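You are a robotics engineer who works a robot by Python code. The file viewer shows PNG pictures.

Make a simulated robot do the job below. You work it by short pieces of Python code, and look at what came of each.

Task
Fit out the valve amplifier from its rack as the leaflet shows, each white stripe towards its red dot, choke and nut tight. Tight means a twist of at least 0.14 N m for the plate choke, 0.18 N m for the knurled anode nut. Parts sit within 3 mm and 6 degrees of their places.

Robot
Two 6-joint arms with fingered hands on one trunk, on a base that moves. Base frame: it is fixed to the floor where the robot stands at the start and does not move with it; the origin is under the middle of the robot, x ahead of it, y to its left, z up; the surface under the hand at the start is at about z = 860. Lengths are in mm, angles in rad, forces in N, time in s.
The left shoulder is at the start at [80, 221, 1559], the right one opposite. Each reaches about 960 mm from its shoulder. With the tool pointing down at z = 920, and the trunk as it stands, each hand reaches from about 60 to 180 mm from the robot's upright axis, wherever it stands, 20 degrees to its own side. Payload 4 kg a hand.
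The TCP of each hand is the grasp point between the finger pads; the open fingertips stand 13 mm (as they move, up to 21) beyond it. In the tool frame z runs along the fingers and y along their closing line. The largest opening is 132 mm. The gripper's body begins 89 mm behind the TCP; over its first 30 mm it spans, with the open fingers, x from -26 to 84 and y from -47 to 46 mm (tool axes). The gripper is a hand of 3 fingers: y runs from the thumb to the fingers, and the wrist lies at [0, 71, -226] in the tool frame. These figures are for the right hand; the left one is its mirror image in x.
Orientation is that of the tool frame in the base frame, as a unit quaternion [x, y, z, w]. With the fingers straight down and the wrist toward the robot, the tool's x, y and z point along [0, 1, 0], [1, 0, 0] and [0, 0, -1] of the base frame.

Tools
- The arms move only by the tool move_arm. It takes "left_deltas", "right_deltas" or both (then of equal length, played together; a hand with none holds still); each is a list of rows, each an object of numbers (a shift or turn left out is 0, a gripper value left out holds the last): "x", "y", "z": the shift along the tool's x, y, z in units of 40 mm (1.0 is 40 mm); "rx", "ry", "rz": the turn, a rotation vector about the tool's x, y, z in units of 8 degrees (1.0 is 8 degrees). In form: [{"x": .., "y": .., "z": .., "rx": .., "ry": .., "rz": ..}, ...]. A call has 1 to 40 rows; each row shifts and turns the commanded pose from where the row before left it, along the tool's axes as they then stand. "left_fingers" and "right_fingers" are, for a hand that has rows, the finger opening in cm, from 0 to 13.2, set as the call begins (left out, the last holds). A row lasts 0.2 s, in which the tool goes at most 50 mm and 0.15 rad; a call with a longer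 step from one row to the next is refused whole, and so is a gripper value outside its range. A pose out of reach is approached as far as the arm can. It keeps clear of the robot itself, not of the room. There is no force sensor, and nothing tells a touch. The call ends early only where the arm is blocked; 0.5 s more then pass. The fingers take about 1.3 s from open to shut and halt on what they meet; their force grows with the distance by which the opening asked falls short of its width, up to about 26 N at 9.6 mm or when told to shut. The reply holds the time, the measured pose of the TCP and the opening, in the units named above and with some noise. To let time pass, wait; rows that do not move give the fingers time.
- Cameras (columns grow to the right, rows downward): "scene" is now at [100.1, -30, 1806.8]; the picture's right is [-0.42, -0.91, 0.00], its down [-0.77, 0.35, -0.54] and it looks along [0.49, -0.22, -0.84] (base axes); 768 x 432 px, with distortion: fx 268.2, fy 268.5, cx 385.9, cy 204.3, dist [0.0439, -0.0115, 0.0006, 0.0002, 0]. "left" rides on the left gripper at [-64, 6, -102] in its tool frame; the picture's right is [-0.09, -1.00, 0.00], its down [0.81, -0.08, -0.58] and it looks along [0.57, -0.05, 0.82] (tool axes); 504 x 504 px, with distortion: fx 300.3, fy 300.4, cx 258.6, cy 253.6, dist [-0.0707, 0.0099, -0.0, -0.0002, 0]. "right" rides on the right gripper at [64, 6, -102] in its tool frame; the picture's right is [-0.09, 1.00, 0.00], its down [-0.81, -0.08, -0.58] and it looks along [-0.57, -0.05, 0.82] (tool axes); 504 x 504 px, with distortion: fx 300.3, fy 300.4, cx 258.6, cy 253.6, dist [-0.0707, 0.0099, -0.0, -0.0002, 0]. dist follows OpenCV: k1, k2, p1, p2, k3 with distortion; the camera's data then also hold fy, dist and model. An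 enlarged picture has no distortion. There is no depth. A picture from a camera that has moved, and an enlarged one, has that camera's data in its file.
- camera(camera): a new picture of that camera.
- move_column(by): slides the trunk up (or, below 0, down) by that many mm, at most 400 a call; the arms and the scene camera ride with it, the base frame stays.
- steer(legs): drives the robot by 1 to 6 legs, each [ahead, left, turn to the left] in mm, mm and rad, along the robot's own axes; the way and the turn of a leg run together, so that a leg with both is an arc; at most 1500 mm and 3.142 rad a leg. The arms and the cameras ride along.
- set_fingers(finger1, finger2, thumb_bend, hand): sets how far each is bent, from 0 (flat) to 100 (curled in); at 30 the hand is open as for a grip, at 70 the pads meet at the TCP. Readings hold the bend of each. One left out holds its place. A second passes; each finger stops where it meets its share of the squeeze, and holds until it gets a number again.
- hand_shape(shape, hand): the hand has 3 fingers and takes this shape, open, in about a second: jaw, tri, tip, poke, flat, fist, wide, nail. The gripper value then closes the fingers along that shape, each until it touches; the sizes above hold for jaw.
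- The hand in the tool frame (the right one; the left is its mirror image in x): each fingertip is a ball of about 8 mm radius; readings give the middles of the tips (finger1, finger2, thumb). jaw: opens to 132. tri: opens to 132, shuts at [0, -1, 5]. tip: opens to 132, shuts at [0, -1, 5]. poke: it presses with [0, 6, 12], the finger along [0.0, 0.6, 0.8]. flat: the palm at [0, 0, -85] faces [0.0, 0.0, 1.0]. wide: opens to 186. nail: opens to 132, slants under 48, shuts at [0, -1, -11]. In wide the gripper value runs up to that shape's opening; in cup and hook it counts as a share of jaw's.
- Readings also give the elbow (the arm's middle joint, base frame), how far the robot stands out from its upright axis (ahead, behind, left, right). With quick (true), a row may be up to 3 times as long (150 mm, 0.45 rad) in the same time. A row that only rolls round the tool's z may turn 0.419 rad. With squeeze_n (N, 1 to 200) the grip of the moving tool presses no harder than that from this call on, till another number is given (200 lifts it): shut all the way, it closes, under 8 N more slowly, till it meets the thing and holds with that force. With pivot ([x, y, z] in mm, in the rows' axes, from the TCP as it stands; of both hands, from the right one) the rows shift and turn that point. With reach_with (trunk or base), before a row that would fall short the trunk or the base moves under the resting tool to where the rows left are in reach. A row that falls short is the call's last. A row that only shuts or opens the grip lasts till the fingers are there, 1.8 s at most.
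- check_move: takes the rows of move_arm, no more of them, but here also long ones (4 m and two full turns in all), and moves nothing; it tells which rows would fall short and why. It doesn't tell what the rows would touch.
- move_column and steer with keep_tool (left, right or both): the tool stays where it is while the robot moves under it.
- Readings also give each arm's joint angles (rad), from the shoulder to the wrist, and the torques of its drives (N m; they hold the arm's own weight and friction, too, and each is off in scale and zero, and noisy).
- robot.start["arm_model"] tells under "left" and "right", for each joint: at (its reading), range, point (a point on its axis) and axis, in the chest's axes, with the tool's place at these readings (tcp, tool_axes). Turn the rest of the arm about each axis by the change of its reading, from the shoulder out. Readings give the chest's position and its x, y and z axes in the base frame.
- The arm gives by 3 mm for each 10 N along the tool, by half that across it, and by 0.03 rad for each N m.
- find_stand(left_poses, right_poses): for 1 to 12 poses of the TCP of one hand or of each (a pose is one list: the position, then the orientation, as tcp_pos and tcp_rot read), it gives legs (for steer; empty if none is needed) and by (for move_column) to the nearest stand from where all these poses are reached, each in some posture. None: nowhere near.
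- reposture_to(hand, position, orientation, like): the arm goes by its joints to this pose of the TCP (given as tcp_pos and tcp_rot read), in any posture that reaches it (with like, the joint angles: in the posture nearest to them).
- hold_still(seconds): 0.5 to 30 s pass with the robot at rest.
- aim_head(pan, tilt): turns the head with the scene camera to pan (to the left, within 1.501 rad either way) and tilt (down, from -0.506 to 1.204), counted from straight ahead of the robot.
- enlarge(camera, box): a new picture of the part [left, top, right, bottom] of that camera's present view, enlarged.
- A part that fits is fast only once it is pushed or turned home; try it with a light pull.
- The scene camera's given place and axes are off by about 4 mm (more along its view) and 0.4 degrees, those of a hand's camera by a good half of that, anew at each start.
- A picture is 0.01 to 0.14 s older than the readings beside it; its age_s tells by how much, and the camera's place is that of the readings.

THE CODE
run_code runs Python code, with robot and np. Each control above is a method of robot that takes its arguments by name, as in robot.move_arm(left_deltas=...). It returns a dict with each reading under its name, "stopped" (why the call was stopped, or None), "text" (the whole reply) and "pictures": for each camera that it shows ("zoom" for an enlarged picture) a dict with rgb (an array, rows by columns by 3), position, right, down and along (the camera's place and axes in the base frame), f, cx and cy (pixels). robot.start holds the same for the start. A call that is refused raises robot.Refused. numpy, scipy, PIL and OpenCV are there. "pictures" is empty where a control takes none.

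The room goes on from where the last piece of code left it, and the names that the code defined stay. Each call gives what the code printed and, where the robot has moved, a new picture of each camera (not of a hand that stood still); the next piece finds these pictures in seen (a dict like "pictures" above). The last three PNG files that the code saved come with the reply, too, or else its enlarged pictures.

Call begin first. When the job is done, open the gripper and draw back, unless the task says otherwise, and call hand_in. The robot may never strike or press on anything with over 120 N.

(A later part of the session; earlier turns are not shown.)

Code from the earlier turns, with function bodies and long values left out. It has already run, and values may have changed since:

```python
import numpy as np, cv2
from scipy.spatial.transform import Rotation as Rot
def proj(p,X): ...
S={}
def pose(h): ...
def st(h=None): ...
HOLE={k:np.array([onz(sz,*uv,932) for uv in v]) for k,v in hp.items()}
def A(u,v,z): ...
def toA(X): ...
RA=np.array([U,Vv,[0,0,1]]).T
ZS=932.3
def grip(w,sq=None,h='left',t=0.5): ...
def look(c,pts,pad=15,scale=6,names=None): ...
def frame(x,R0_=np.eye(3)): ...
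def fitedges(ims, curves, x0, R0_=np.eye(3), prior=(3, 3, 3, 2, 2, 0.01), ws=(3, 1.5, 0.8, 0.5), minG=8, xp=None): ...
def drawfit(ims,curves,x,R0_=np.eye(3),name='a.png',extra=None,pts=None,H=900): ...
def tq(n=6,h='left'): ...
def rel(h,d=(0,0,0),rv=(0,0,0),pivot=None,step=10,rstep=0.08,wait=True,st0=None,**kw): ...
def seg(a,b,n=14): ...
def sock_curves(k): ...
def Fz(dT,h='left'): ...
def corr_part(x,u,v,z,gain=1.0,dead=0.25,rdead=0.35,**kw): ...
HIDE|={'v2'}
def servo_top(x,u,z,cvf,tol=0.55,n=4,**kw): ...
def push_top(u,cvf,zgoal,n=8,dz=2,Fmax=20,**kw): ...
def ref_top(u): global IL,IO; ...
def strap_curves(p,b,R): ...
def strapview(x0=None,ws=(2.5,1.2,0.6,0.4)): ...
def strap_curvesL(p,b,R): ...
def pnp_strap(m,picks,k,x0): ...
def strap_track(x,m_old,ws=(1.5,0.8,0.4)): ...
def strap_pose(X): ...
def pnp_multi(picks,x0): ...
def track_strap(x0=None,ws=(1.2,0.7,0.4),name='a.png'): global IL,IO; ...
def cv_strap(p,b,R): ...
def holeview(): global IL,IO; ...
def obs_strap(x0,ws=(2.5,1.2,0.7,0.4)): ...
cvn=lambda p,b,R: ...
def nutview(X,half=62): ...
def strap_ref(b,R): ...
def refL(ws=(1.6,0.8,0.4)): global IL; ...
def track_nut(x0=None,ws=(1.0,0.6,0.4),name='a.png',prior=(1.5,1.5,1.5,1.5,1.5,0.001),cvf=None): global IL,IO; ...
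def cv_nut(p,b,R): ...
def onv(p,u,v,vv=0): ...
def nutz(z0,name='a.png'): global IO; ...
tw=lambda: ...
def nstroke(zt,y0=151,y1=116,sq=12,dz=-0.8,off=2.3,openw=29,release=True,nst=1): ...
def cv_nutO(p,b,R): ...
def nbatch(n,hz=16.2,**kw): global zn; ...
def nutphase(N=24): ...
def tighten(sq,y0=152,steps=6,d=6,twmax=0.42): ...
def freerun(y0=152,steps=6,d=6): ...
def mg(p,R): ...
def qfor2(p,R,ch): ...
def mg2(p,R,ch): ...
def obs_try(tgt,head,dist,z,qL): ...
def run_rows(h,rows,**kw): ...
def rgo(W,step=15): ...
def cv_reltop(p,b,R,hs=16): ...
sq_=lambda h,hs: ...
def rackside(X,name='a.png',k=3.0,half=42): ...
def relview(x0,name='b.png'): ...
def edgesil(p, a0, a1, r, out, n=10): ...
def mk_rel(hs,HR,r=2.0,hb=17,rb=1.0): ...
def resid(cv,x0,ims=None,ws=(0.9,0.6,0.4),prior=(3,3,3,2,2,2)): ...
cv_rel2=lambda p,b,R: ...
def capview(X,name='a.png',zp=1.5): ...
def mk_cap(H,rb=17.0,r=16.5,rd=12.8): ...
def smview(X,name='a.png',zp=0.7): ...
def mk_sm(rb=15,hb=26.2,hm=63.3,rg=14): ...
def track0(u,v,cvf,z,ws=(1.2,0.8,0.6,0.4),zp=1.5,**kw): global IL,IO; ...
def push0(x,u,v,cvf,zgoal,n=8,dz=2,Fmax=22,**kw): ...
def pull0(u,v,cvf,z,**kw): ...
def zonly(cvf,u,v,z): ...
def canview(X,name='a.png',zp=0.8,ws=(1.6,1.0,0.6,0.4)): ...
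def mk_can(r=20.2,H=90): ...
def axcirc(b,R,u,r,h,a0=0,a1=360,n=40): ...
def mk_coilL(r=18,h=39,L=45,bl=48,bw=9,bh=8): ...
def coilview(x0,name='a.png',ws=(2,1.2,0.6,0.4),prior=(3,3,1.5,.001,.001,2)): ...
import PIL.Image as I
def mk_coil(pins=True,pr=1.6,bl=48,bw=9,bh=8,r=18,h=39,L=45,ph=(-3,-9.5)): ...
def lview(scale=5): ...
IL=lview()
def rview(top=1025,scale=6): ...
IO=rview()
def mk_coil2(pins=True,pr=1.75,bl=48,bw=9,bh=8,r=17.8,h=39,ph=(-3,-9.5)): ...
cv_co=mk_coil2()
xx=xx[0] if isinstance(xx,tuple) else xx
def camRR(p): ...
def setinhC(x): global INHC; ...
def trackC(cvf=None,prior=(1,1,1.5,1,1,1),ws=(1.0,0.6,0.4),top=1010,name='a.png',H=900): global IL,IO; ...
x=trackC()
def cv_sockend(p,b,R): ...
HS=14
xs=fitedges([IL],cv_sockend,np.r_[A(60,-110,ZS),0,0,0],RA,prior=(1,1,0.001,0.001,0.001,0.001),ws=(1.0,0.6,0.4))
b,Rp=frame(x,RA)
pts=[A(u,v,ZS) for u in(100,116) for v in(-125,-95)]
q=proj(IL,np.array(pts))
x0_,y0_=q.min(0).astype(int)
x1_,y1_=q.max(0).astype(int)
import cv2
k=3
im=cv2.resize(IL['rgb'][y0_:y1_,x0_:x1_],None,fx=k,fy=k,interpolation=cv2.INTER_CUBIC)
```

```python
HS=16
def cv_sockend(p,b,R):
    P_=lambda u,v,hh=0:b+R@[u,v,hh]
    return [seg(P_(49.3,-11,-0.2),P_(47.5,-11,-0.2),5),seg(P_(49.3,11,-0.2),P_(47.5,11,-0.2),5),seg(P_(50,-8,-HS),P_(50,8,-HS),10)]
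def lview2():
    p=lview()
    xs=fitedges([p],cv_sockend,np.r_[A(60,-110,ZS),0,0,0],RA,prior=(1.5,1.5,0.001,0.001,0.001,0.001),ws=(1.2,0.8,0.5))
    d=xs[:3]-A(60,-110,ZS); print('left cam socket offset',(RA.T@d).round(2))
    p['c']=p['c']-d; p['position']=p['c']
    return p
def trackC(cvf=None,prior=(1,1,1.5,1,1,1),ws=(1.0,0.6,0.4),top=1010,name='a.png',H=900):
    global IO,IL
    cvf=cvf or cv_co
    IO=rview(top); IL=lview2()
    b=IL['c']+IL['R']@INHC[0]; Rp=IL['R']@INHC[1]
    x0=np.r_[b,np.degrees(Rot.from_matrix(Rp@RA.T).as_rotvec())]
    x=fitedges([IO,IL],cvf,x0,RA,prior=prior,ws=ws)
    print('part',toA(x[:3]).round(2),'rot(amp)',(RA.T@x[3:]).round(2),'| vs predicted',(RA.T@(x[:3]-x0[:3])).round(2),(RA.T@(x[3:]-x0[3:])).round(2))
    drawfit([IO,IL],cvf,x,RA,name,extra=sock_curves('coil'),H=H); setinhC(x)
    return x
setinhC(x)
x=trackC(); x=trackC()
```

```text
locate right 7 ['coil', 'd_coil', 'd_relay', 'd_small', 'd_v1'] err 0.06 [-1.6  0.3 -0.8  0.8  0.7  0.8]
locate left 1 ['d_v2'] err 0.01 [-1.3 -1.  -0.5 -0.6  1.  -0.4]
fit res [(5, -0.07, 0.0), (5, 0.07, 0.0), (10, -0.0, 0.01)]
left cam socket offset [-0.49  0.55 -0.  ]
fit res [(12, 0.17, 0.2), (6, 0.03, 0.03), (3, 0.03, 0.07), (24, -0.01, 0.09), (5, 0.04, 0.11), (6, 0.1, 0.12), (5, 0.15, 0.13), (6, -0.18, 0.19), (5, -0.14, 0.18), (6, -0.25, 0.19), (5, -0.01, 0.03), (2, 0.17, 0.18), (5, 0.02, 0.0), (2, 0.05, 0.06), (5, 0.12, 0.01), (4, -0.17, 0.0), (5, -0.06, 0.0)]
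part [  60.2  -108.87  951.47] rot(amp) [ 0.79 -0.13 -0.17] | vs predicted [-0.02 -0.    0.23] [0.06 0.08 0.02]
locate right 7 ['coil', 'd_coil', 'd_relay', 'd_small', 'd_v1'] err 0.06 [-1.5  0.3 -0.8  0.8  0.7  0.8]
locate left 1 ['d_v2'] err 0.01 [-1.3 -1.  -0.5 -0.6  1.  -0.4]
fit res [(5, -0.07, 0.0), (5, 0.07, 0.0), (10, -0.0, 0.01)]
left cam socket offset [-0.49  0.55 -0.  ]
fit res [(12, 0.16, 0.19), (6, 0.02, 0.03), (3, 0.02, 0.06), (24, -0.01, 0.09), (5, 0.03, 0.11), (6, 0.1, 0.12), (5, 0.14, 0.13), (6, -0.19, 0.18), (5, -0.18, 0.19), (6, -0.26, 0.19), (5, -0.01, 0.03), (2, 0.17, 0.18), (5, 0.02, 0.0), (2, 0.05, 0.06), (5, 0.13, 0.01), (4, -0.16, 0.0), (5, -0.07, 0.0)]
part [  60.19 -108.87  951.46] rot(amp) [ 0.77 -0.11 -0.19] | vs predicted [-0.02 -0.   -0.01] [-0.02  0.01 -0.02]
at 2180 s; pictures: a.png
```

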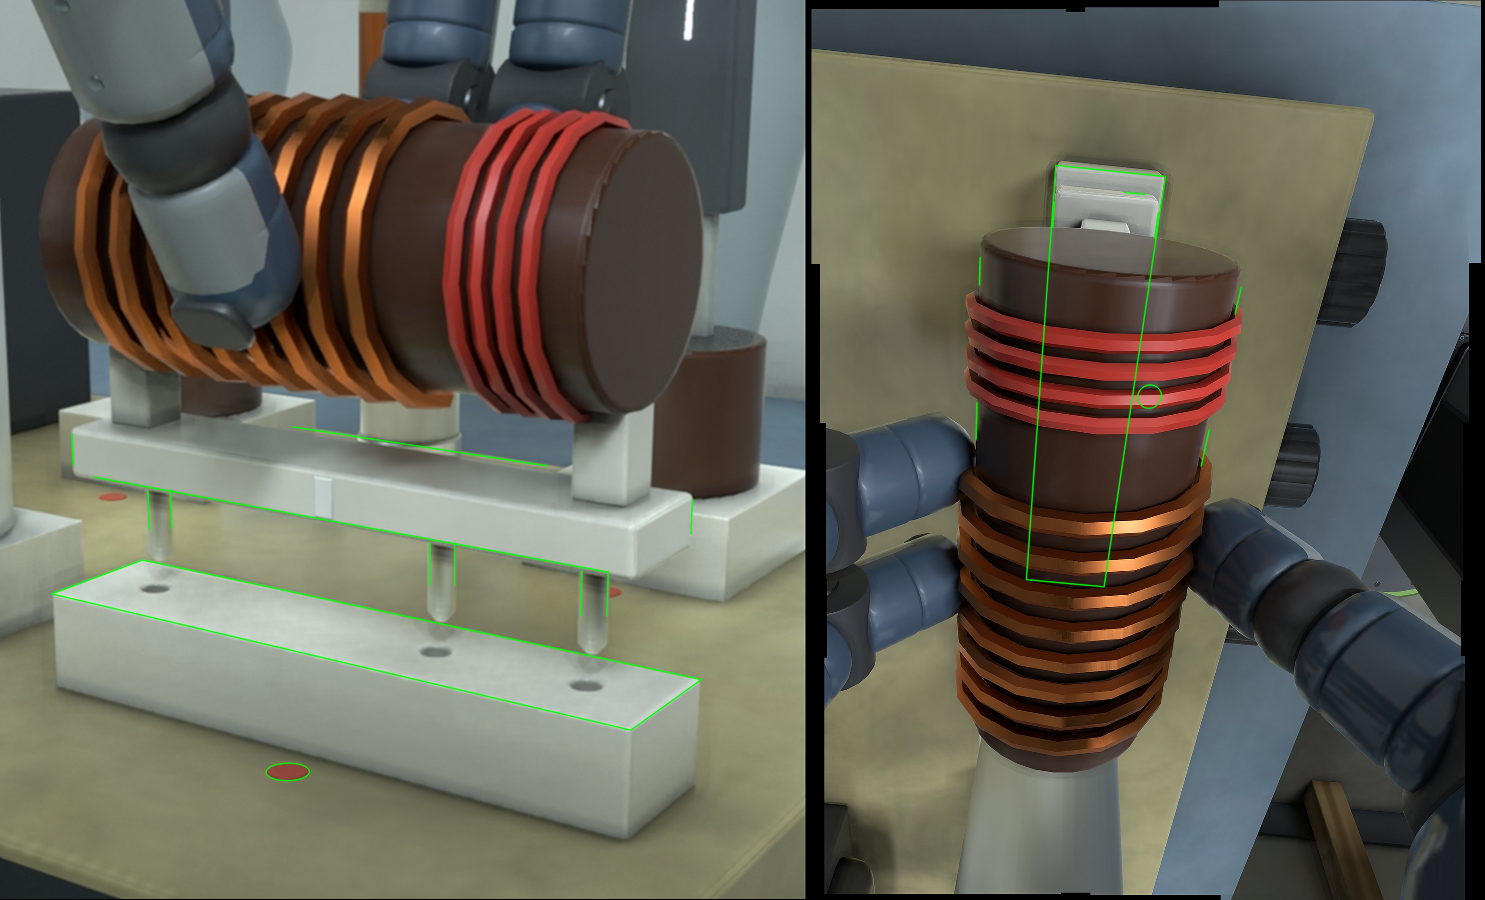

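```python
corr_part(x,60,-110,947.2)
x=trackC(H=1000)
```

```text
locate right 3 ['d_coil', 'd_relay', 'd_small'] err 0.02 [-1.4  0.4 -0.8  0.8  0.8  0.5]
locate left 1 ['d_v2'] err 0.00 [ 0.1 -0.5  0.1 -0.3 -0.1 -0.2]
fit res [(5, -0.06, 0.0), (5, 0.06, 0.0), (10, -0.0, 0.0)]
left cam socket offset [-0.36  0.34 -0.  ]
fit res [(11, -0.27, 0.11), (6, 0.05, 0.02), (4, 0.05, 0.01), (24, 0.06, 0.05), (5, 0.05, 0.05), (6, 0.02, 0.05), (5, 0.17, 0.15), (6, -0.12, 0.17), (5, 0.17, 0.17), (5, -0.25, 0.17), (5, -0.15, 0.02), (5, 0.29, 0.01), (5, -0.14, 0.0), (5, 0.26, 0.24), (5, -0.03, 0.05), (5, 0.12, 0.0), (5, -0.03, 0.0)]
part [  60.13 -110.81  947.71] rot(amp) [-0.19  0.1  -0.11] | vs predicted [ 0.   -0.09 -0.32] [-0.34  0.08  0.1 ]
at 2181 s; pictures: scene, left, a.png
```

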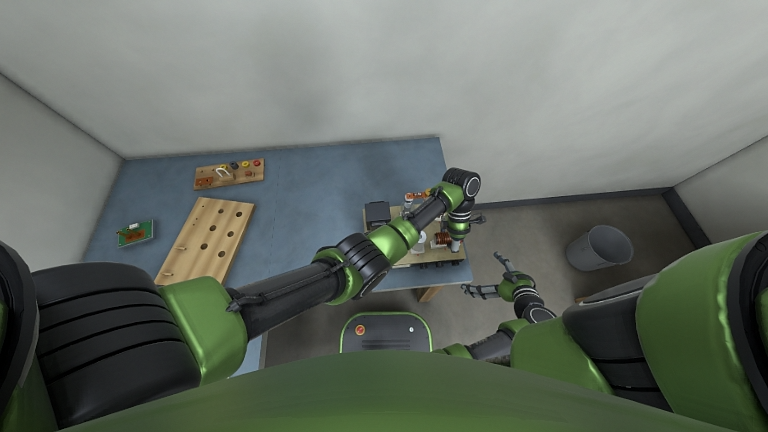

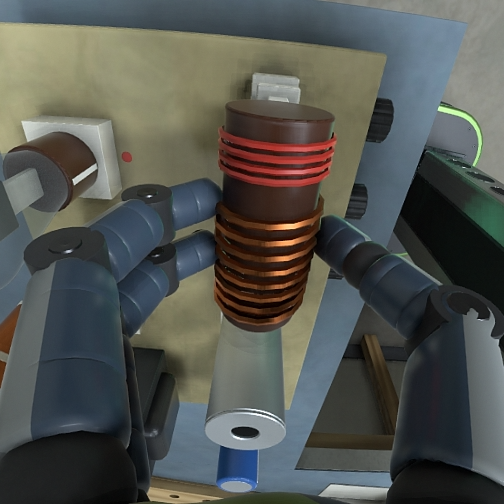

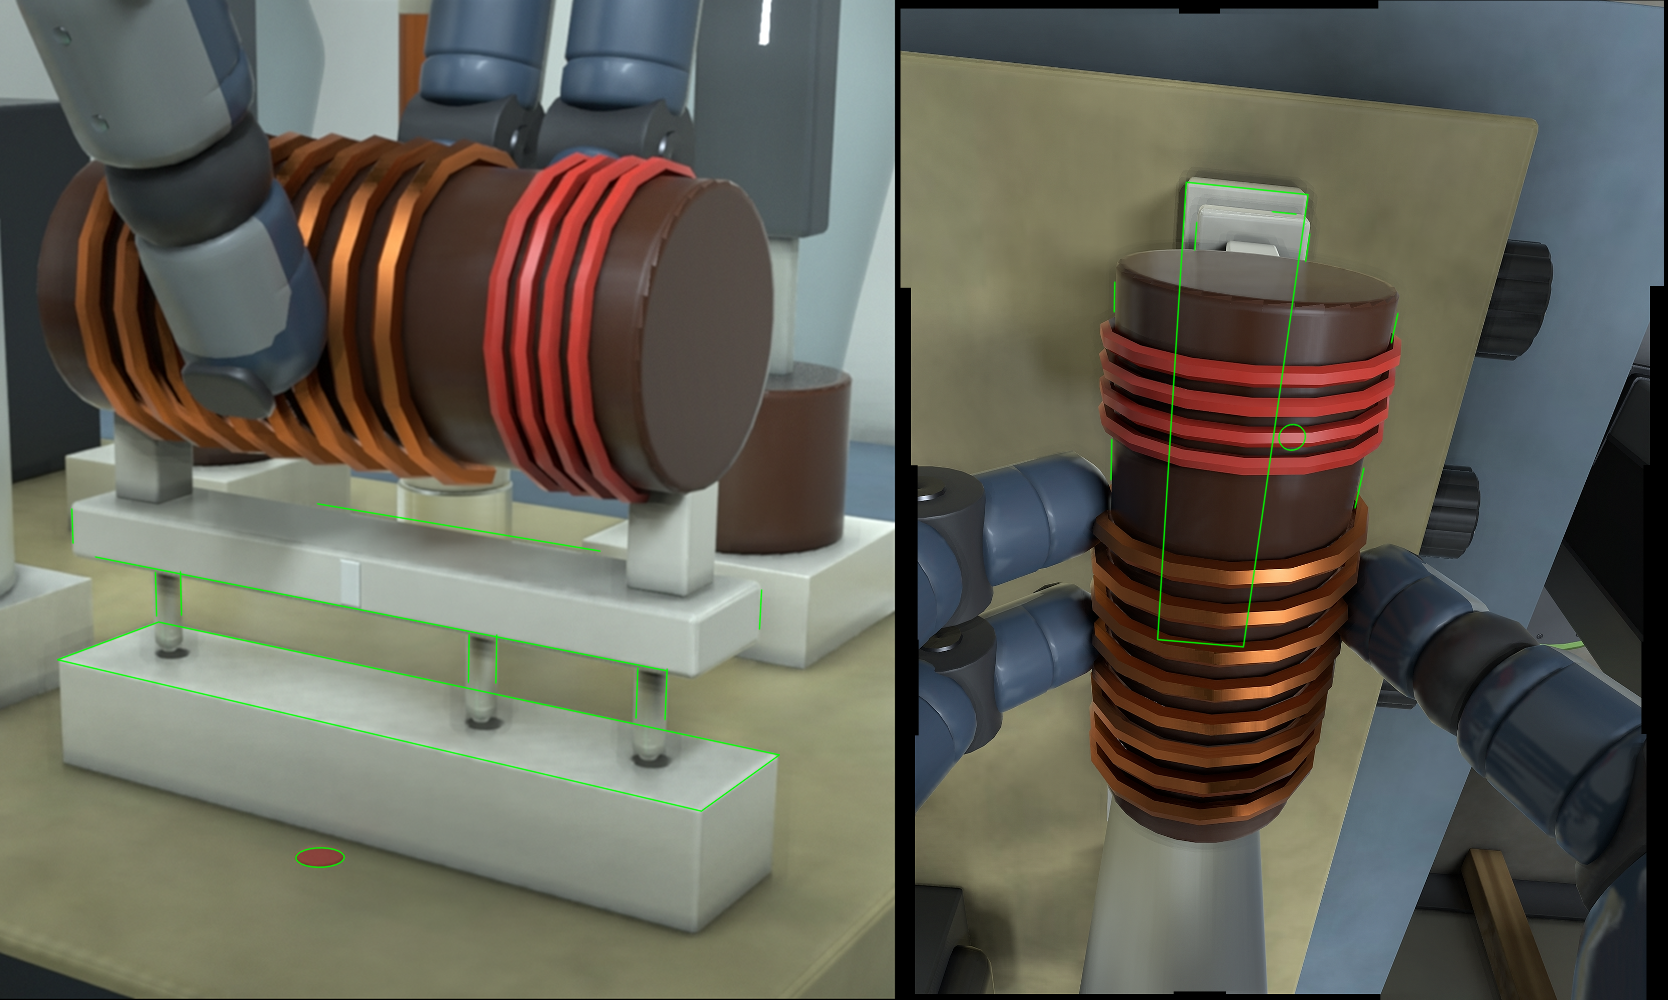

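```python
HIDE.add('coil')
rel('left',RA@[0,0.55,0],step=2)
x=trackC(H=1000)
T0=tq(8)
print(S['left_fingertips'])
```

```text
locate right 3 ['d_coil', 'd_relay', 'd_small'] err 0.02 [-1.4  0.4 -0.8  0.8  0.8  0.4]
locate left 1 ['d_v2'] err 0.00 [ 0.1 -0.1  0.1 -0.1 -0.1 -0. ]
fit res [(5, -0.03, 0.0), (5, 0.03, 0.01), (10, 0.0, 0.0)]
left cam socket offset [-0.24  0.21 -0.  ]
fit res [(12, -0.15, 0.13), (6, 0.05, 0.02), (4, 0.07, 0.02), (24, 0.06, 0.05), (5, 0.1, 0.06), (6, -0.03, 0.14), (5, 0.19, 0.15), (6, -0.1, 0.19), (5, 0.18, 0.17), (6, -0.14, 0.17), (5, -0.24, 0.01), (5, 0.11, 0.1), (5, -0.22, 0.01), (5, 0.07, 0.09), (5, -0.02, 0.07), (5, 0.07, 0.0), (5, -0.02, 0.0)]
part [  60.15 -109.67  947.55] rot(amp) [-0.29 -0.03 -0.14] | vs predicted [ 0.08 -0.   -0.33] [-0.07 -0.13 -0.06]
[[-11.7, 25.3, 5.2], [12.0, 26.3, 5.2], [0.2, -26.6, 2.2]]
at 2186 s; pictures: scene, a.png
```

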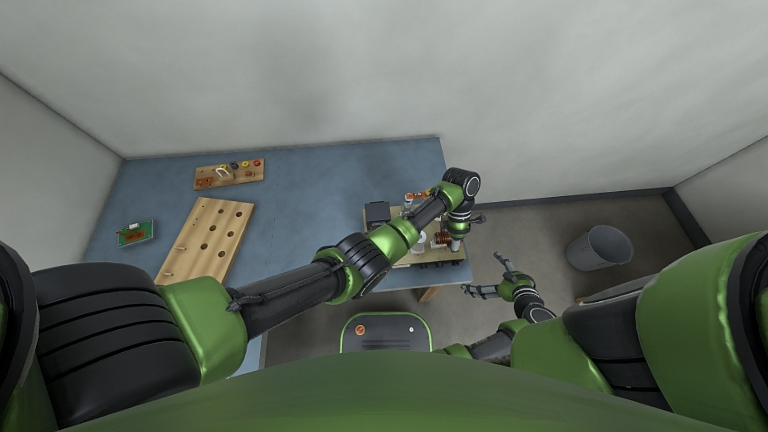

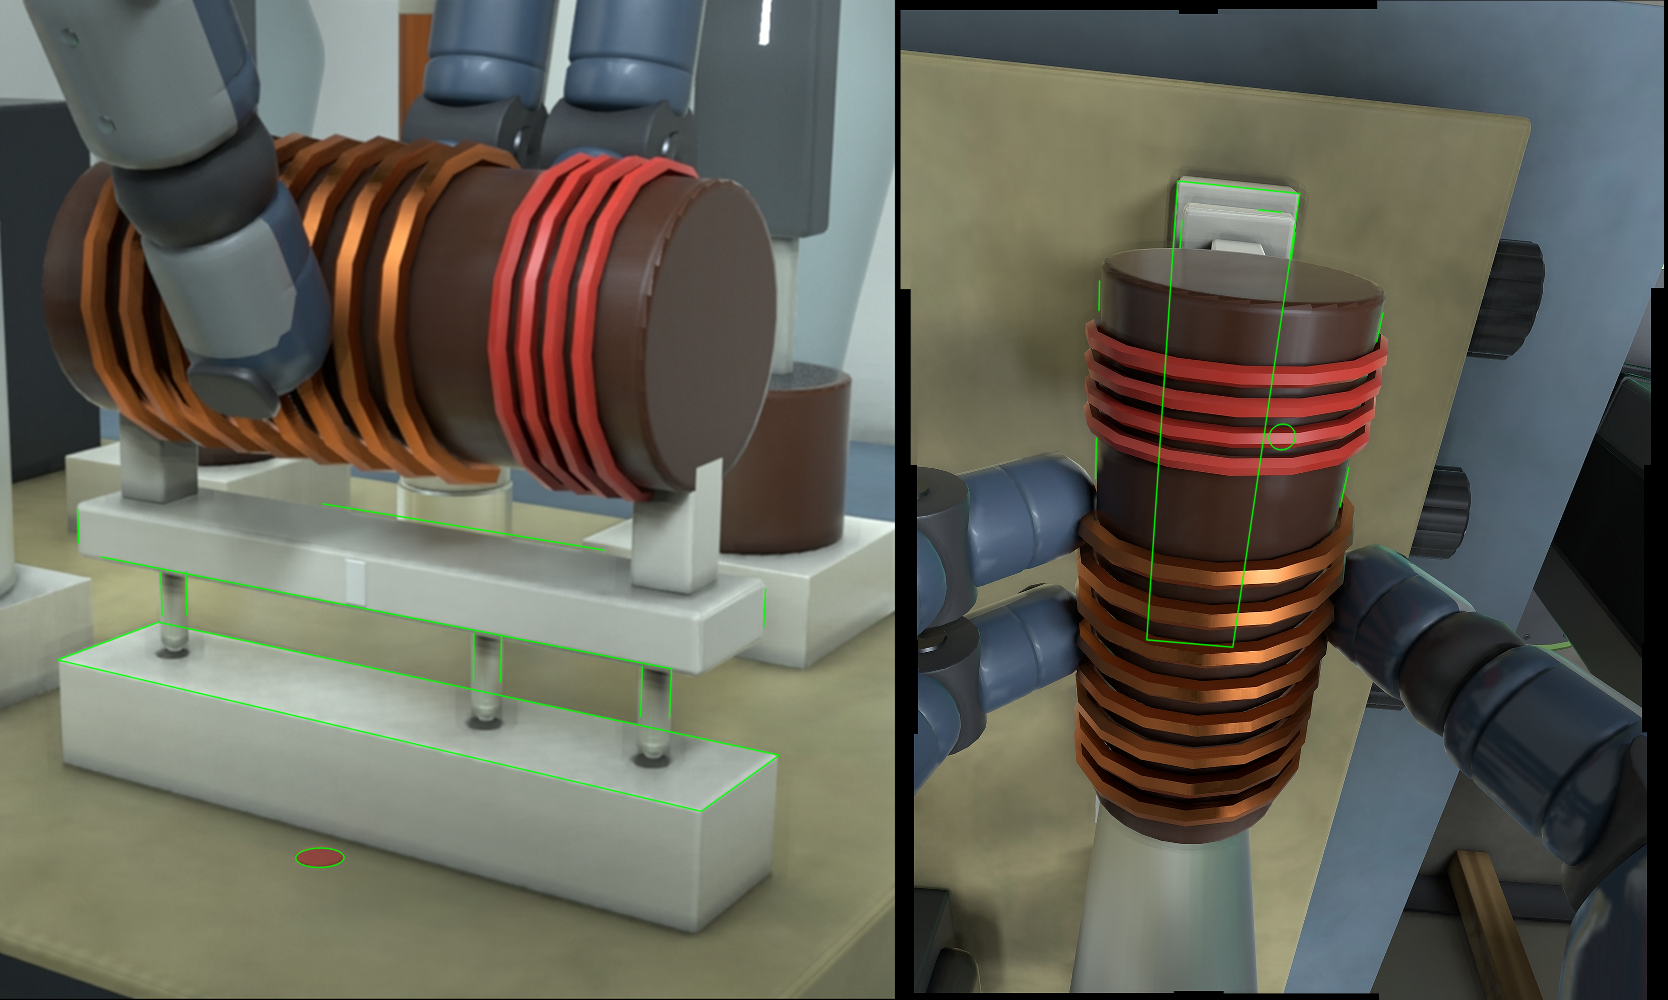

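```python
import io,contextlib
def quiet(f,*a,**k):
    buf=io.StringIO()
    with contextlib.redirect_stdout(buf): r=f(*a,**k)
    print([l for l in buf.getvalue().splitlines() if l.startswith('part')][-1]); return r
def cvz(z):
    g=z-ZS
    return mk_coil2(pins=True,ph=(-2.5,-max(3.0,g-3))) if g>6 else mk_coil2(pins=False)
def pushC(x,n,dz=2,Fmax=12,zgoal=932.8,lat=(0,0)):
    for i in range(n):
        s_=rel('left',RA@[lat[0],lat[1],-dz] if i==0 else [0,0,-dz],step=2); x=quiet(trackC,cvz(x[2]-dz),H=800); F=Fz(tq(4)-T0)
        print('   tcp z',pose('left')[0][2],'F',F.round(1),s_,S['left_fingertips'])
        if x[2]<zgoal or -F[2]>Fmax or s_ or np.abs(x[3:5]).max()>2.5: break
    return x
x=pushC(x,3,lat=(-0.1,-0.15))
```

```text
part [  60.44 -109.76  945.27] rot(amp) [-0.34  0.   -0.13] | vs predicted [-0.04 -0.03  0.07] [-0.11  0.02 -0.  ]
   tcp z 987.4 F [-0.1 -0.   0.2] None [[-11.7, 25.3, 5.2], [12.0, 26.3, 5.2], [0.2, -26.6, 2.2]]
part [  60.2  -109.93  943.85] rot(amp) [-0.57  0.11 -0.1 ] | vs predicted [-0.07 -0.12  0.03] [-0.24  0.18  0.02]
   tcp z 986.1 F [ 0.5 -0.5 -0.1] None [[-11.7, 25.3, 5.2], [12.0, 26.3, 5.2], [0.2, -26.6, 2.2]]
part [  60.4  -110.18  941.34] rot(amp) [-0.3   0.68 -0.09] | vs predicted [-0.43 -0.05  0.2 ] [0.32 0.5  0.02]
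   tcp z 984.7 F [-0.1 -0.7  0.1] None [[-11.7, 25.3, 5.2], [11.7, 25.4, 3.4], [0.1, -26.8, 3.9]]
at 2196 s; pictures: scene, left, a.png
```

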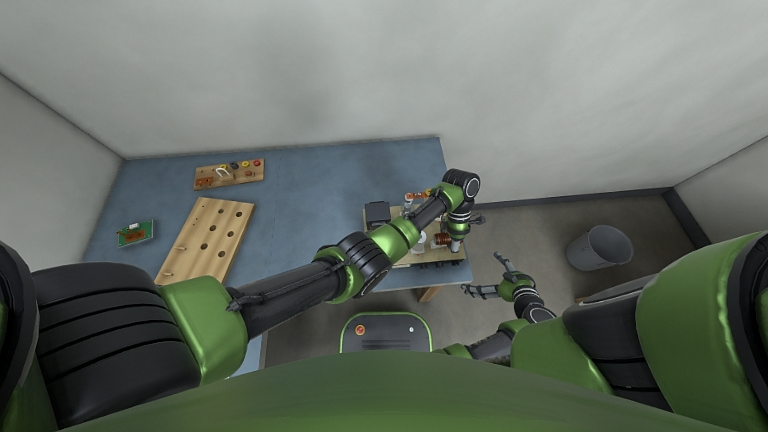

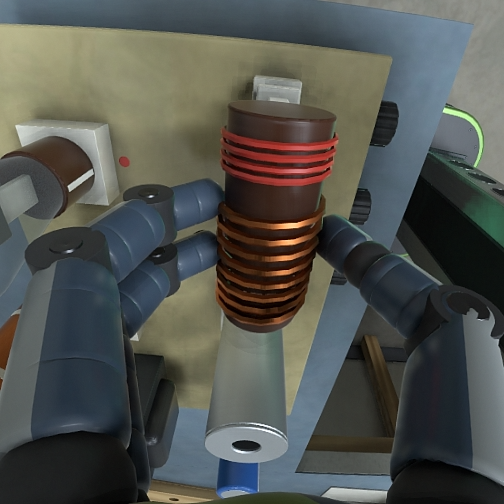

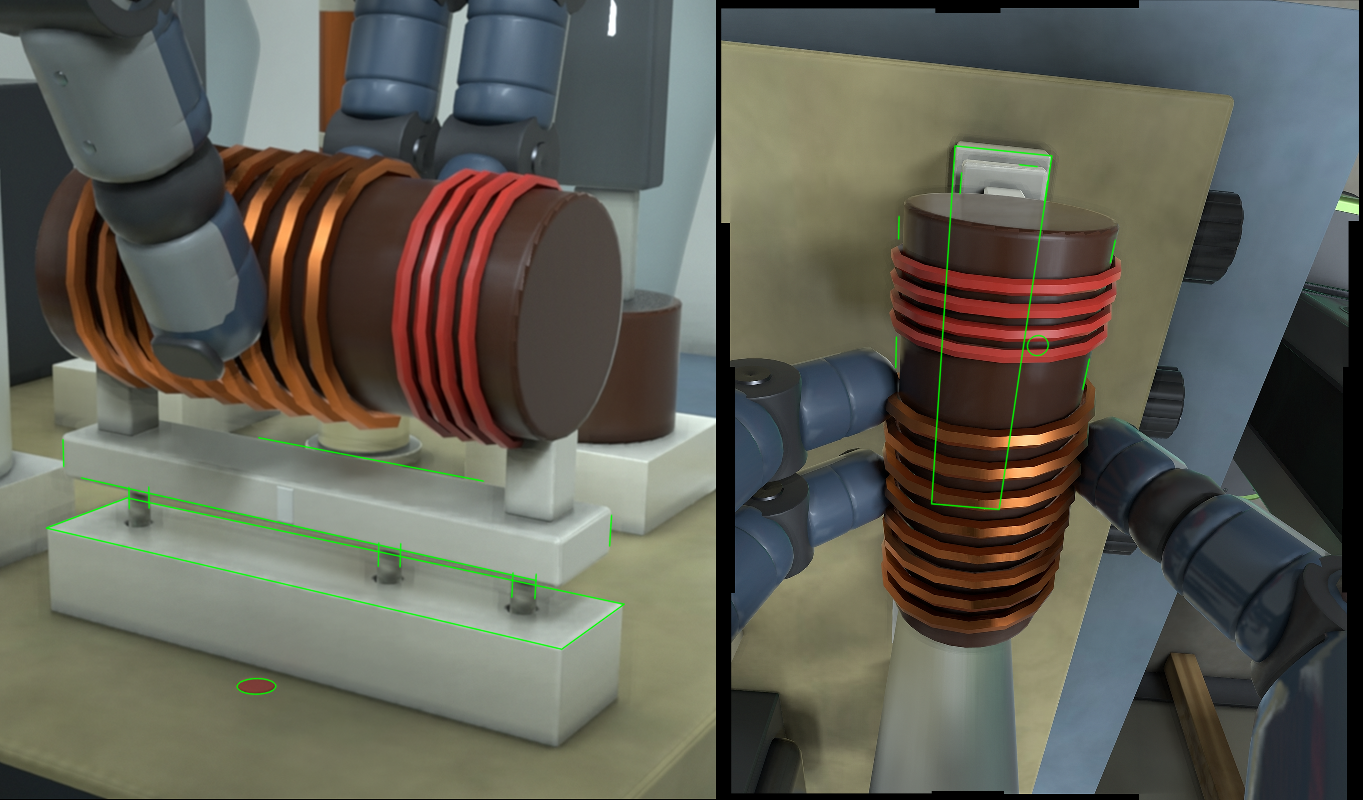

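```python
grip(0,24); 
x=quiet(trackC,cvz(x[2]),ws=(1.5,1.0,0.6,0.4),prior=(1,1,1.5,2,2,1),H=800); print(Fz(tq(4)-T0).round(1),S['left_fingertips'])
x=pushC(x,4,Fmax=10)
```

```text
grip 36.8 [[-11.7, 25.3, 5.2], [11.7, 25.4, 3.4], [0.1, -26.8, 3.9]] [60.0, 60.0, 59.0]
part [  60.39 -110.12  941.51] rot(amp) [ 0.25  0.83 -0.06] | vs predicted [-0.09  0.07  0.07] [0.56 0.15 0.02]
[-0.1 -0.7  0.1] [[-11.7, 25.3, 5.2], [11.7, 25.4, 3.4], [0.1, -26.8, 3.9]]
part [  60.55 -110.42  939.38] rot(amp) [-0.4   1.27 -0.02] | vs predicted [-0.21 -0.21 -0.11] [-0.58  0.47  0.03]
   tcp z 982.1 F [-0.1 -0.8 -0.3] None [[-11.7, 25.3, 5.2], [11.7, 25.4, 3.4], [0.1, -26.8, 3.9]]
part [  60.32 -110.04  936.9 ] rot(amp) [ 0.71  1.44 -0.05] | vs predicted [ 0.07  0.29 -0.72] [1.   0.25 0.06]
   tcp z 979.7 F [ 0.1 -0.6 -0.1] None [[-11.7, 25.3, 5.2], [11.7, 25.4, 3.4], [0.1, -26.8, 3.9]]
part [  60.26 -110.05  934.83] rot(amp) [ 0.76  1.68 -0.07] | vs predicted [0.17 0.05 0.51] [ 0.06  0.1  -0.07]
   tcp z 976.4 F [-0.2 -0.4 -0. ] None [[-11.7, 25.3, 5.2], [11.7, 25.4, 3.4], [0.1, -26.8, 3.9]]
part [  60.18 -110.    933.16] rot(amp) [0.43 1.26 0.04] | vs predicted [ 0.26 -0.14  0.02] [-0.25 -0.35  0.04]
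   tcp z 976.7 F [ 0.2 -0.7 -0.9] None [[-11.7, 25.3, 5.2], [11.7, 25.4, 3.4], [0.1, -26.8, 3.9]]
at 2211 s; pictures: scene, left, a.png
```

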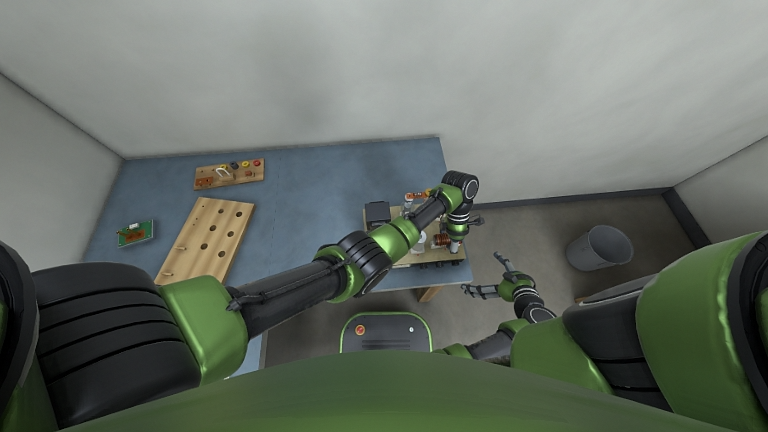

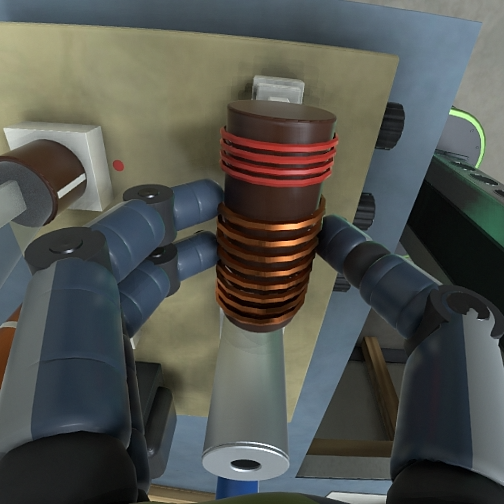

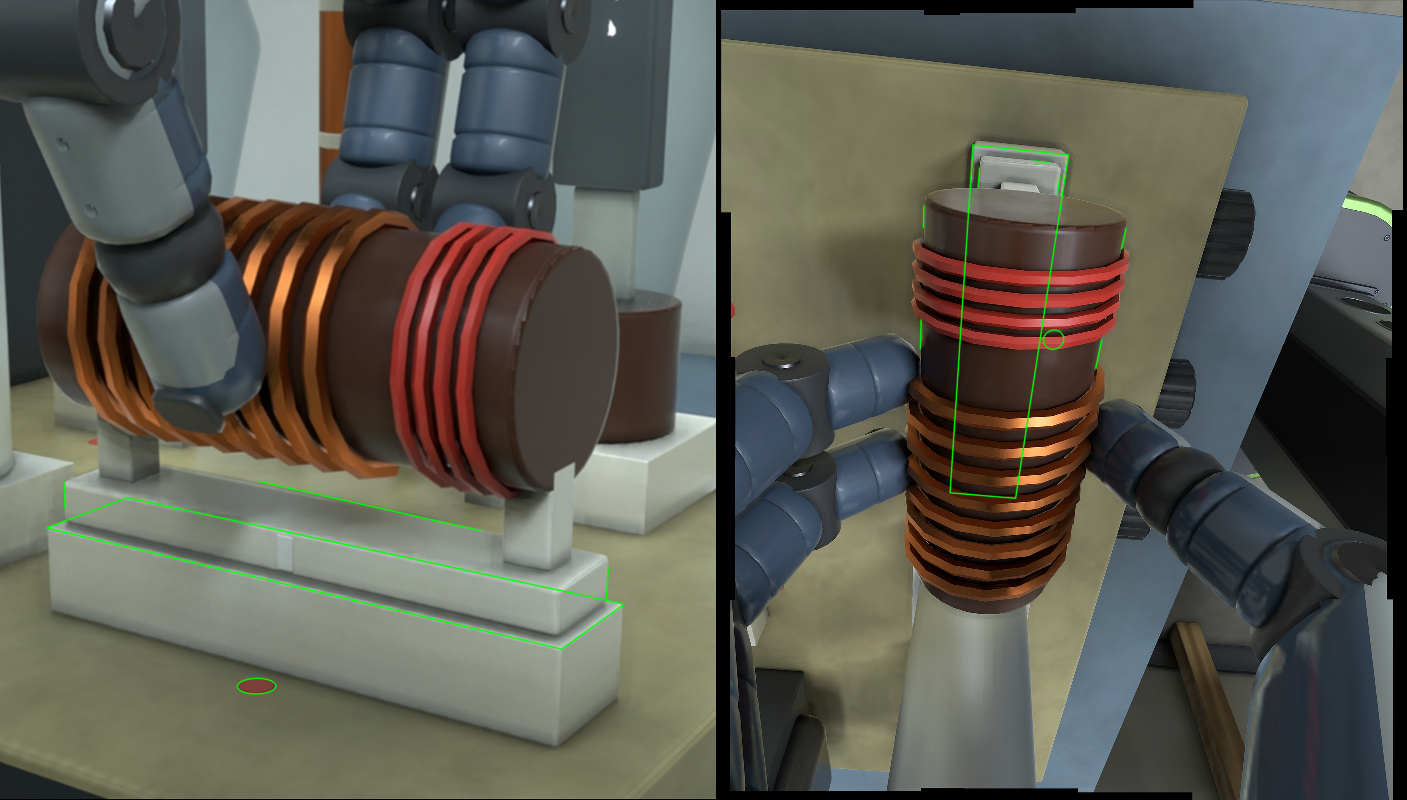

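```python
def gapview(name='b.png'):
    p=look('right',[A(8,-121,925),A(112,-121,925),A(8,-100,948),A(112,-100,948)],4,8)
    I.fromarray(p['rgb']).save(name); return p
g0=gapview('b.png')
x=pushC(x,4,dz=1.5,Fmax=14,zgoal=900)
g1=gapview('c.png')
```

```text
locate right 3 ['d_coil', 'd_relay', 'd_small'] err 0.02 [-1.4  0.4 -0.8  0.9  0.8  0.4]
part [  60.16 -110.02  932.98] rot(amp) [0.38 1.06 0.05] | vs predicted [ 0.13 -0.01  0.12] [-0.05 -0.17  0.02]
   tcp z 976.4 F [ 0.4 -0.3 -2.8] None [[-11.7, 25.3, 5.2], [11.7, 25.4, 3.4], [0.1, -26.8, 3.9]]
part [  60.02 -110.06  932.31] rot(amp) [-0.05  0.33 -0.05] | vs predicted [-0.01  0.21  0.16] [-0.67 -0.8  -0.05]
   tcp z 975.6 F [-0.9 -2.6 -6.2] None [[-11.7, 25.3, 5.2], [11.9, 25.8, 5.7], [0.0, -25.8, 2.4]]
part [  60.07 -110.03  932.45] rot(amp) [ 0.3  -0.62 -0.01] | vs predicted [-0.02  0.04  0.43] [ 0.3  -0.89  0.03]
   tcp z 975.3 F [-1.9 -2.8 -9.6] None [[-11.7, 25.3, 5.2], [11.9, 25.8, 5.7], [0.0, -25.8, 2.4]]
part [  59.99 -110.08  933.11] rot(amp) [-0.12  0.98 -0.03] | vs predicted [-0.18 -0.72 -0.02] [-0.41  1.66  0.  ]
   tcp z 973.9 F [ -0.7  -2.5 -11.9] None [[-11.7, 25.3, 5.2], [11.2, 24.6, 4.7], [0.7, -26.9, 3.4]]
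locate right 3 ['d_coil', 'd_relay', 'd_small'] err 0.02 [-0.9  1.1 -0.1  0.1  0.9  1.6]
at 2223 s; pictures: scene, b.png, a.png, c.png
```

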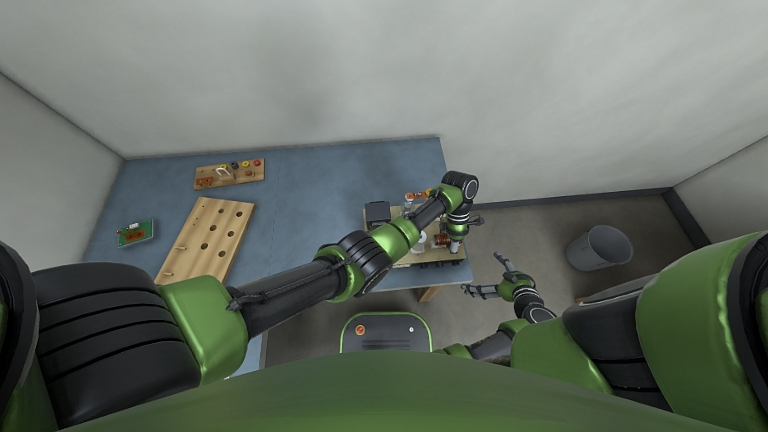

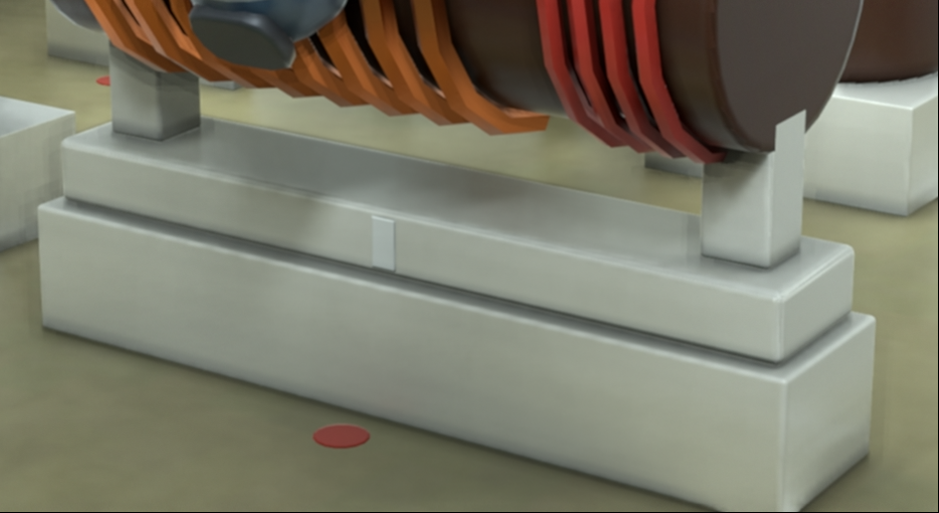

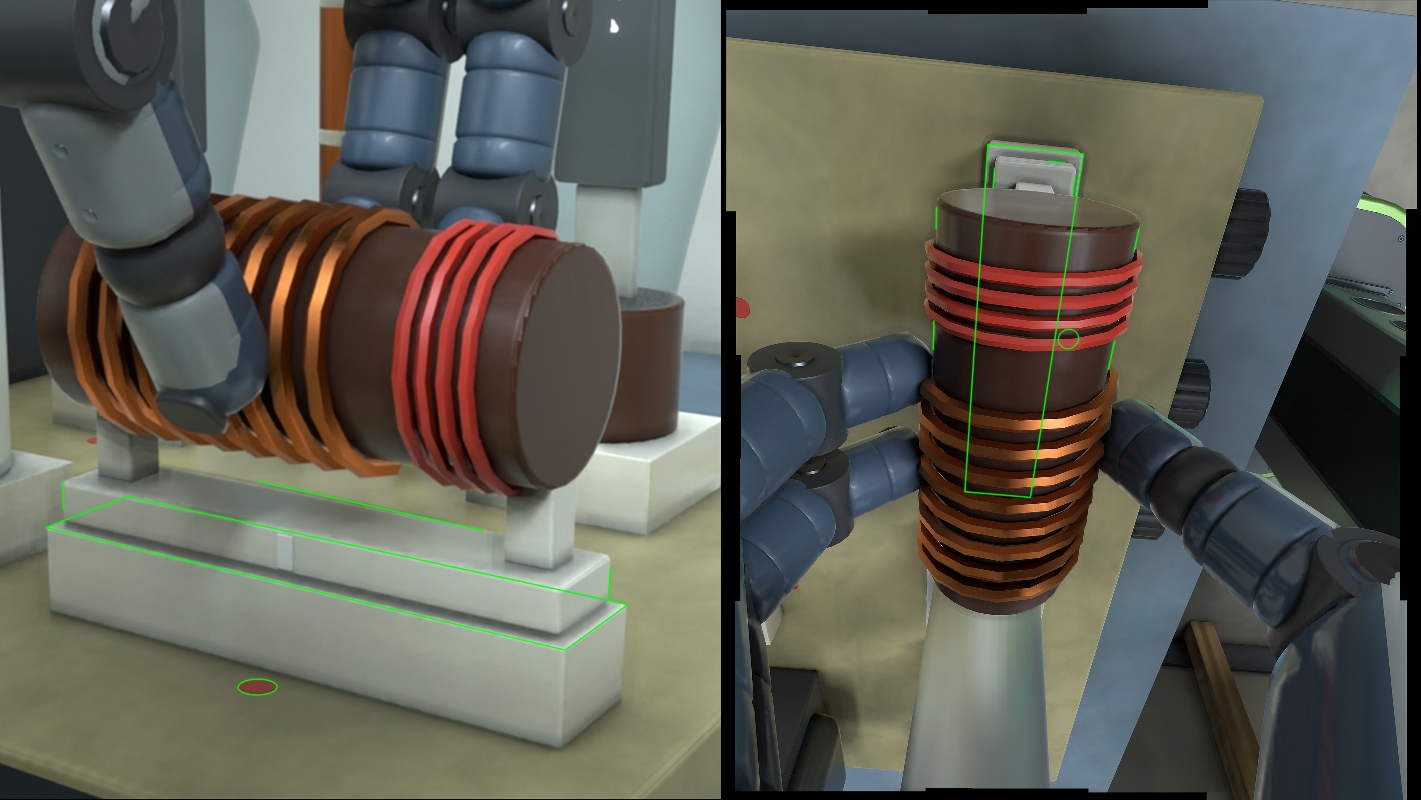

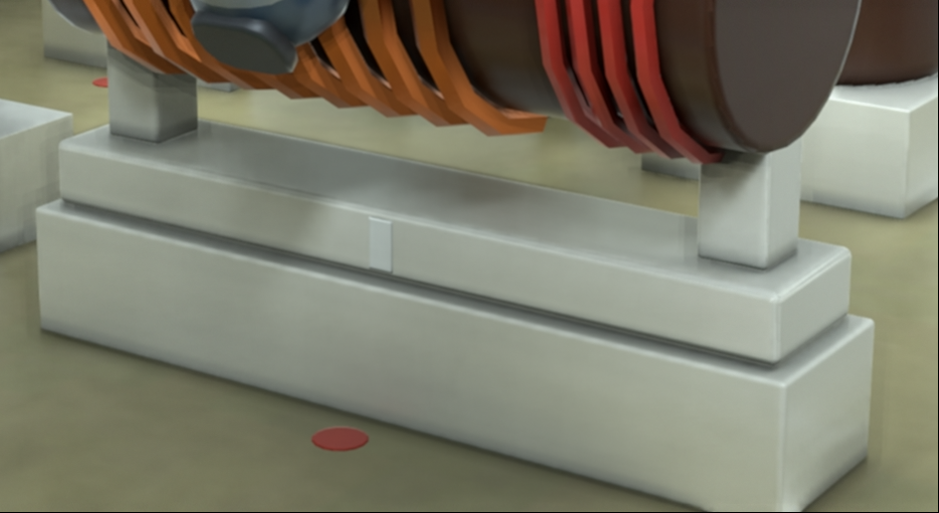

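```python
def cv_bar(p,b,R):
    P_=lambda u,v,hh=0:b+R@[u,v,hh]; U,V,Z=R.T
    return [edgesil(p,P_(-18,8,7),P_(26,8,7),1,Z,14),edgesil(p,P_(-44,-8,1),P_(44,-8,1),1,-Z,30),edgesil(p,P_(16,0,39),P_(20,0,39),17.8,-Z,4)][:2]
def cv_stop(p,b,R):
    P_=lambda u,v,hh=0:b+R@[u,v,hh]
    return [seg(P_(-46,-11,-15.8),P_(46,-11,-15.8),30)]
def gapz(z0,name='c.png'):
    p=quiet0(look,'right',[A(8,-121,915),A(112,-121,915),A(8,-100,948),A(112,-100,948)],4,8)
    xg=fitedges([p],cv_bar,np.r_[A(60,-110,z0),0,0,0],RA,prior=(0.001,0.001,2,1,1,0.001),ws=(0.9,0.6,0.4))
    print('   bar z',xg[2].round(2),'rot',(RA.T@xg[3:]).round(2))
    drawfit([p],cv_bar,xg,RA,name,H=600); return xg[2]
def quiet0(f,*a,**k):
    with contextlib.redirect_stdout(io.StringIO()): return f(*a,**k)
zb=gapz(933.3,'b.png')
for i in range(4):
    s_=rel('left',[0,0,-1.5],step=2); F=Fz(tq(4)-T0); print('tcp z',pose('left')[0][2],'F',F.round(1),s_,S['left_fingertips'])
    zb=gapz(zb-0.3)
    if -F[2]>20 or s_ or zb<932.6: break
```

```text
fit res [(14, -0.11, 0.13), (30, 0.0, 0.04)]
   bar z 932.88 rot [-2.63 -0.09 -0.  ]
tcp z 973.7 F [ -2.4  -4.1 -14.5] None [[-11.9, 25.5, 3.8], [11.2, 24.6, 4.7], [0.7, -26.9, 3.4]]
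fit res [(14, -0.07, 0.15), (30, -0.0, 0.04)]
   bar z 932.83 rot [-3.01 -0.09 -0.  ]
tcp z 973.7 F [ -2.1  -2.4 -16.8] None [[-11.9, 25.5, 3.8], [11.2, 24.6, 4.7], [0.7, -26.9, 3.4]]
fit res [(14, -0.07, 0.15), (30, -0.01, 0.04)]
   bar z 932.82 rot [-2.99 -0.09 -0.  ]
tcp z 973.6 F [ -1.2  -4.  -18.6] None [[-11.9, 25.5, 3.8], [11.2, 24.6, 4.7], [0.7, -26.9, 3.4]]
fit res [(14, -0.07, 0.15), (30, -0.0, 0.04)]
   bar z 932.82 rot [-2.96 -0.11 -0.  ]
tcp z 974.4 F [ -2.1  -4.1 -22.7] None [[-12.1, 24.5, 6.3], [11.2, 24.6, 4.7], [-0.1, -25.7, 3.2]]
fit res [(14, -0.11, 0.16), (30, 0.0, 0.04)]
   bar z 932.89 rot [-2.68 -0.11 -0.  ]
at 2235 s; pictures: scene, b.png, c.png
```

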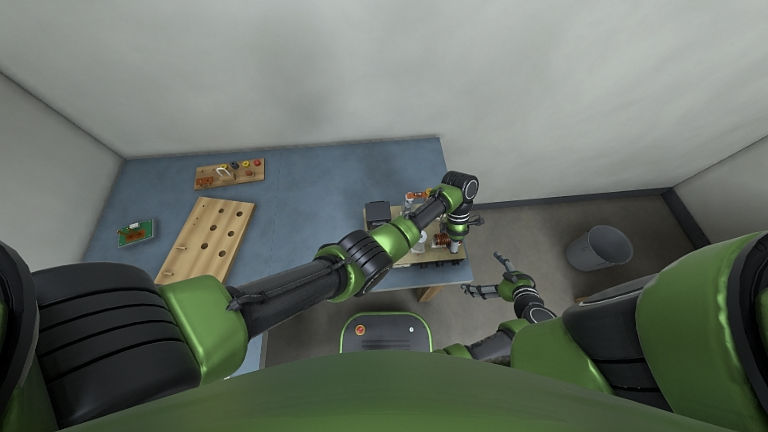

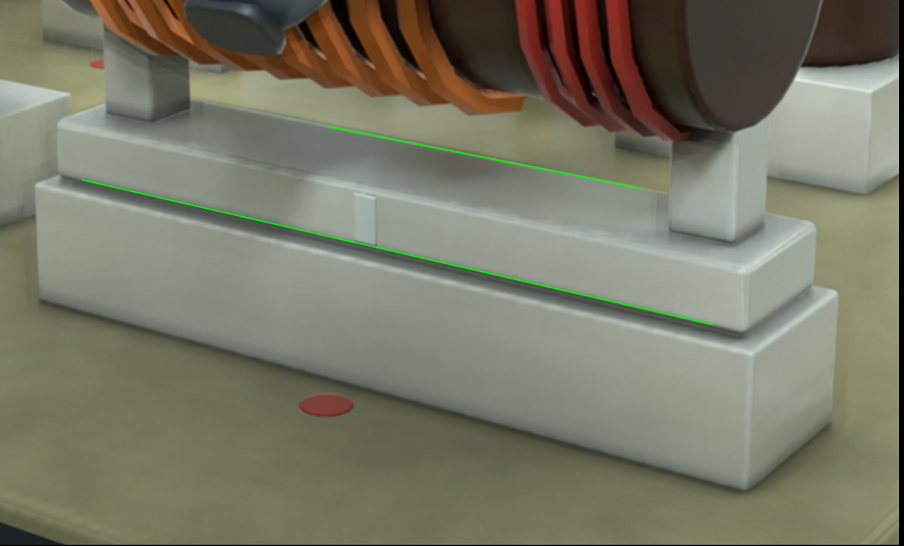

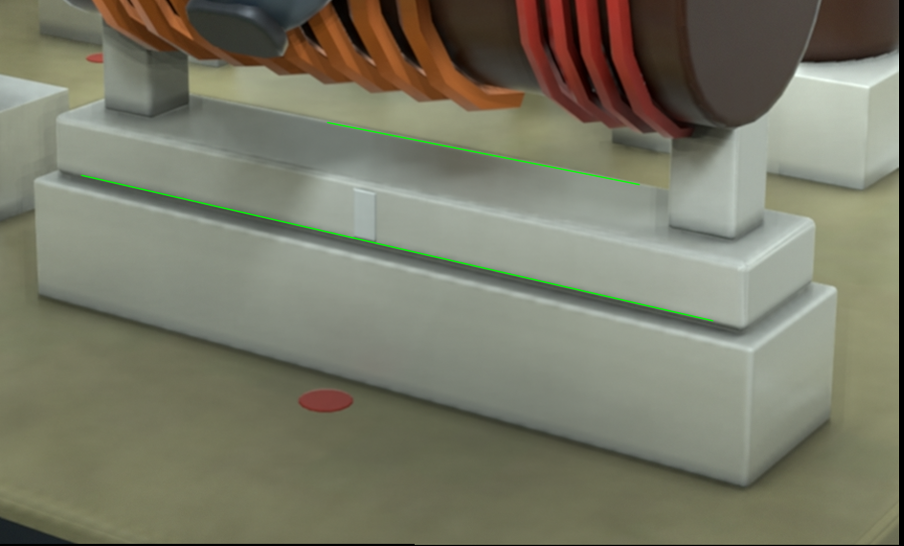

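```python
def cv_bartop(p,b,R):
    P_=lambda u,v,hh=0:b+R@[u,v,hh]; U,V,Z=R.T
    return [edgesil(p,P_(-18,8,7),P_(26,8,7),1,Z,24)]
def gapz(z0,name='c.png'):
    p=quiet0(look,'right',[A(8,-121,915),A(112,-121,915),A(8,-100,948),A(112,-100,948)],4,8)
    xg=quiet0(fitedges,[p],cv_bartop,np.r_[A(60,-110,z0),0,0,0],RA,prior=(0.001,0.001,3,.001,.001,0.001),ws=(1.5,0.9,0.6,0.4))
    print('   bar z',xg[2].round(2))
    drawfit([p],cv_bartop,xg,RA,name,H=600); return xg[2]
zb=gapz(932.5,'b.png')
for dz in [4,3,2,1.5,1.5,1,1,1]:
    s_=rel('left',[0,0,dz],step=2); F=Fz(tq(4)-T0); print('tcp z',pose('left')[0][2],'F',F.round(1),s_,S['left_fingertips'])
    zb=gapz(zb)
    if F[2]>3 or s_ or zb>933.5: break
```

```text
bar z 932.54
tcp z 974.8 F [ -0.5  -3.2 -15.2] None [[-12.1, 24.5, 6.3], [11.2, 24.6, 4.7], [-0.1, -25.7, 3.2]]
   bar z 932.46
tcp z 974.2 F [ -0.2  -2.1 -10.5] None [[-12.1, 24.5, 6.3], [11.2, 24.6, 4.7], [-0.1, -25.7, 3.2]]
   bar z 932.48
tcp z 974.5 F [ 1.6 -2.4 -6. ] None [[-12.1, 24.5, 6.3], [11.9, 25.4, 5.3], [-0.1, -25.7, 3.2]]
   bar z 932.58
tcp z 974.6 F [ 0.7 -0.5 -4. ] None [[-12.1, 24.5, 6.3], [11.9, 25.4, 5.3], [-0.1, -25.7, 3.2]]
   bar z 932.57
tcp z 977.0 F [-1.5  2.6  2.2] None [[-12.1, 24.5, 6.3], [11.9, 25.4, 5.3], [-0.1, -25.7, 3.2]]
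   bar z 932.55
tcp z 977.2 F [-0.2  0.6  4.9] None [[-12.1, 24.5, 6.3], [11.9, 25.4, 5.3], [-0.1, -25.7, 3.2]]
   bar z 932.55
at 2254 s; pictures: scene, b.png, c.png
```

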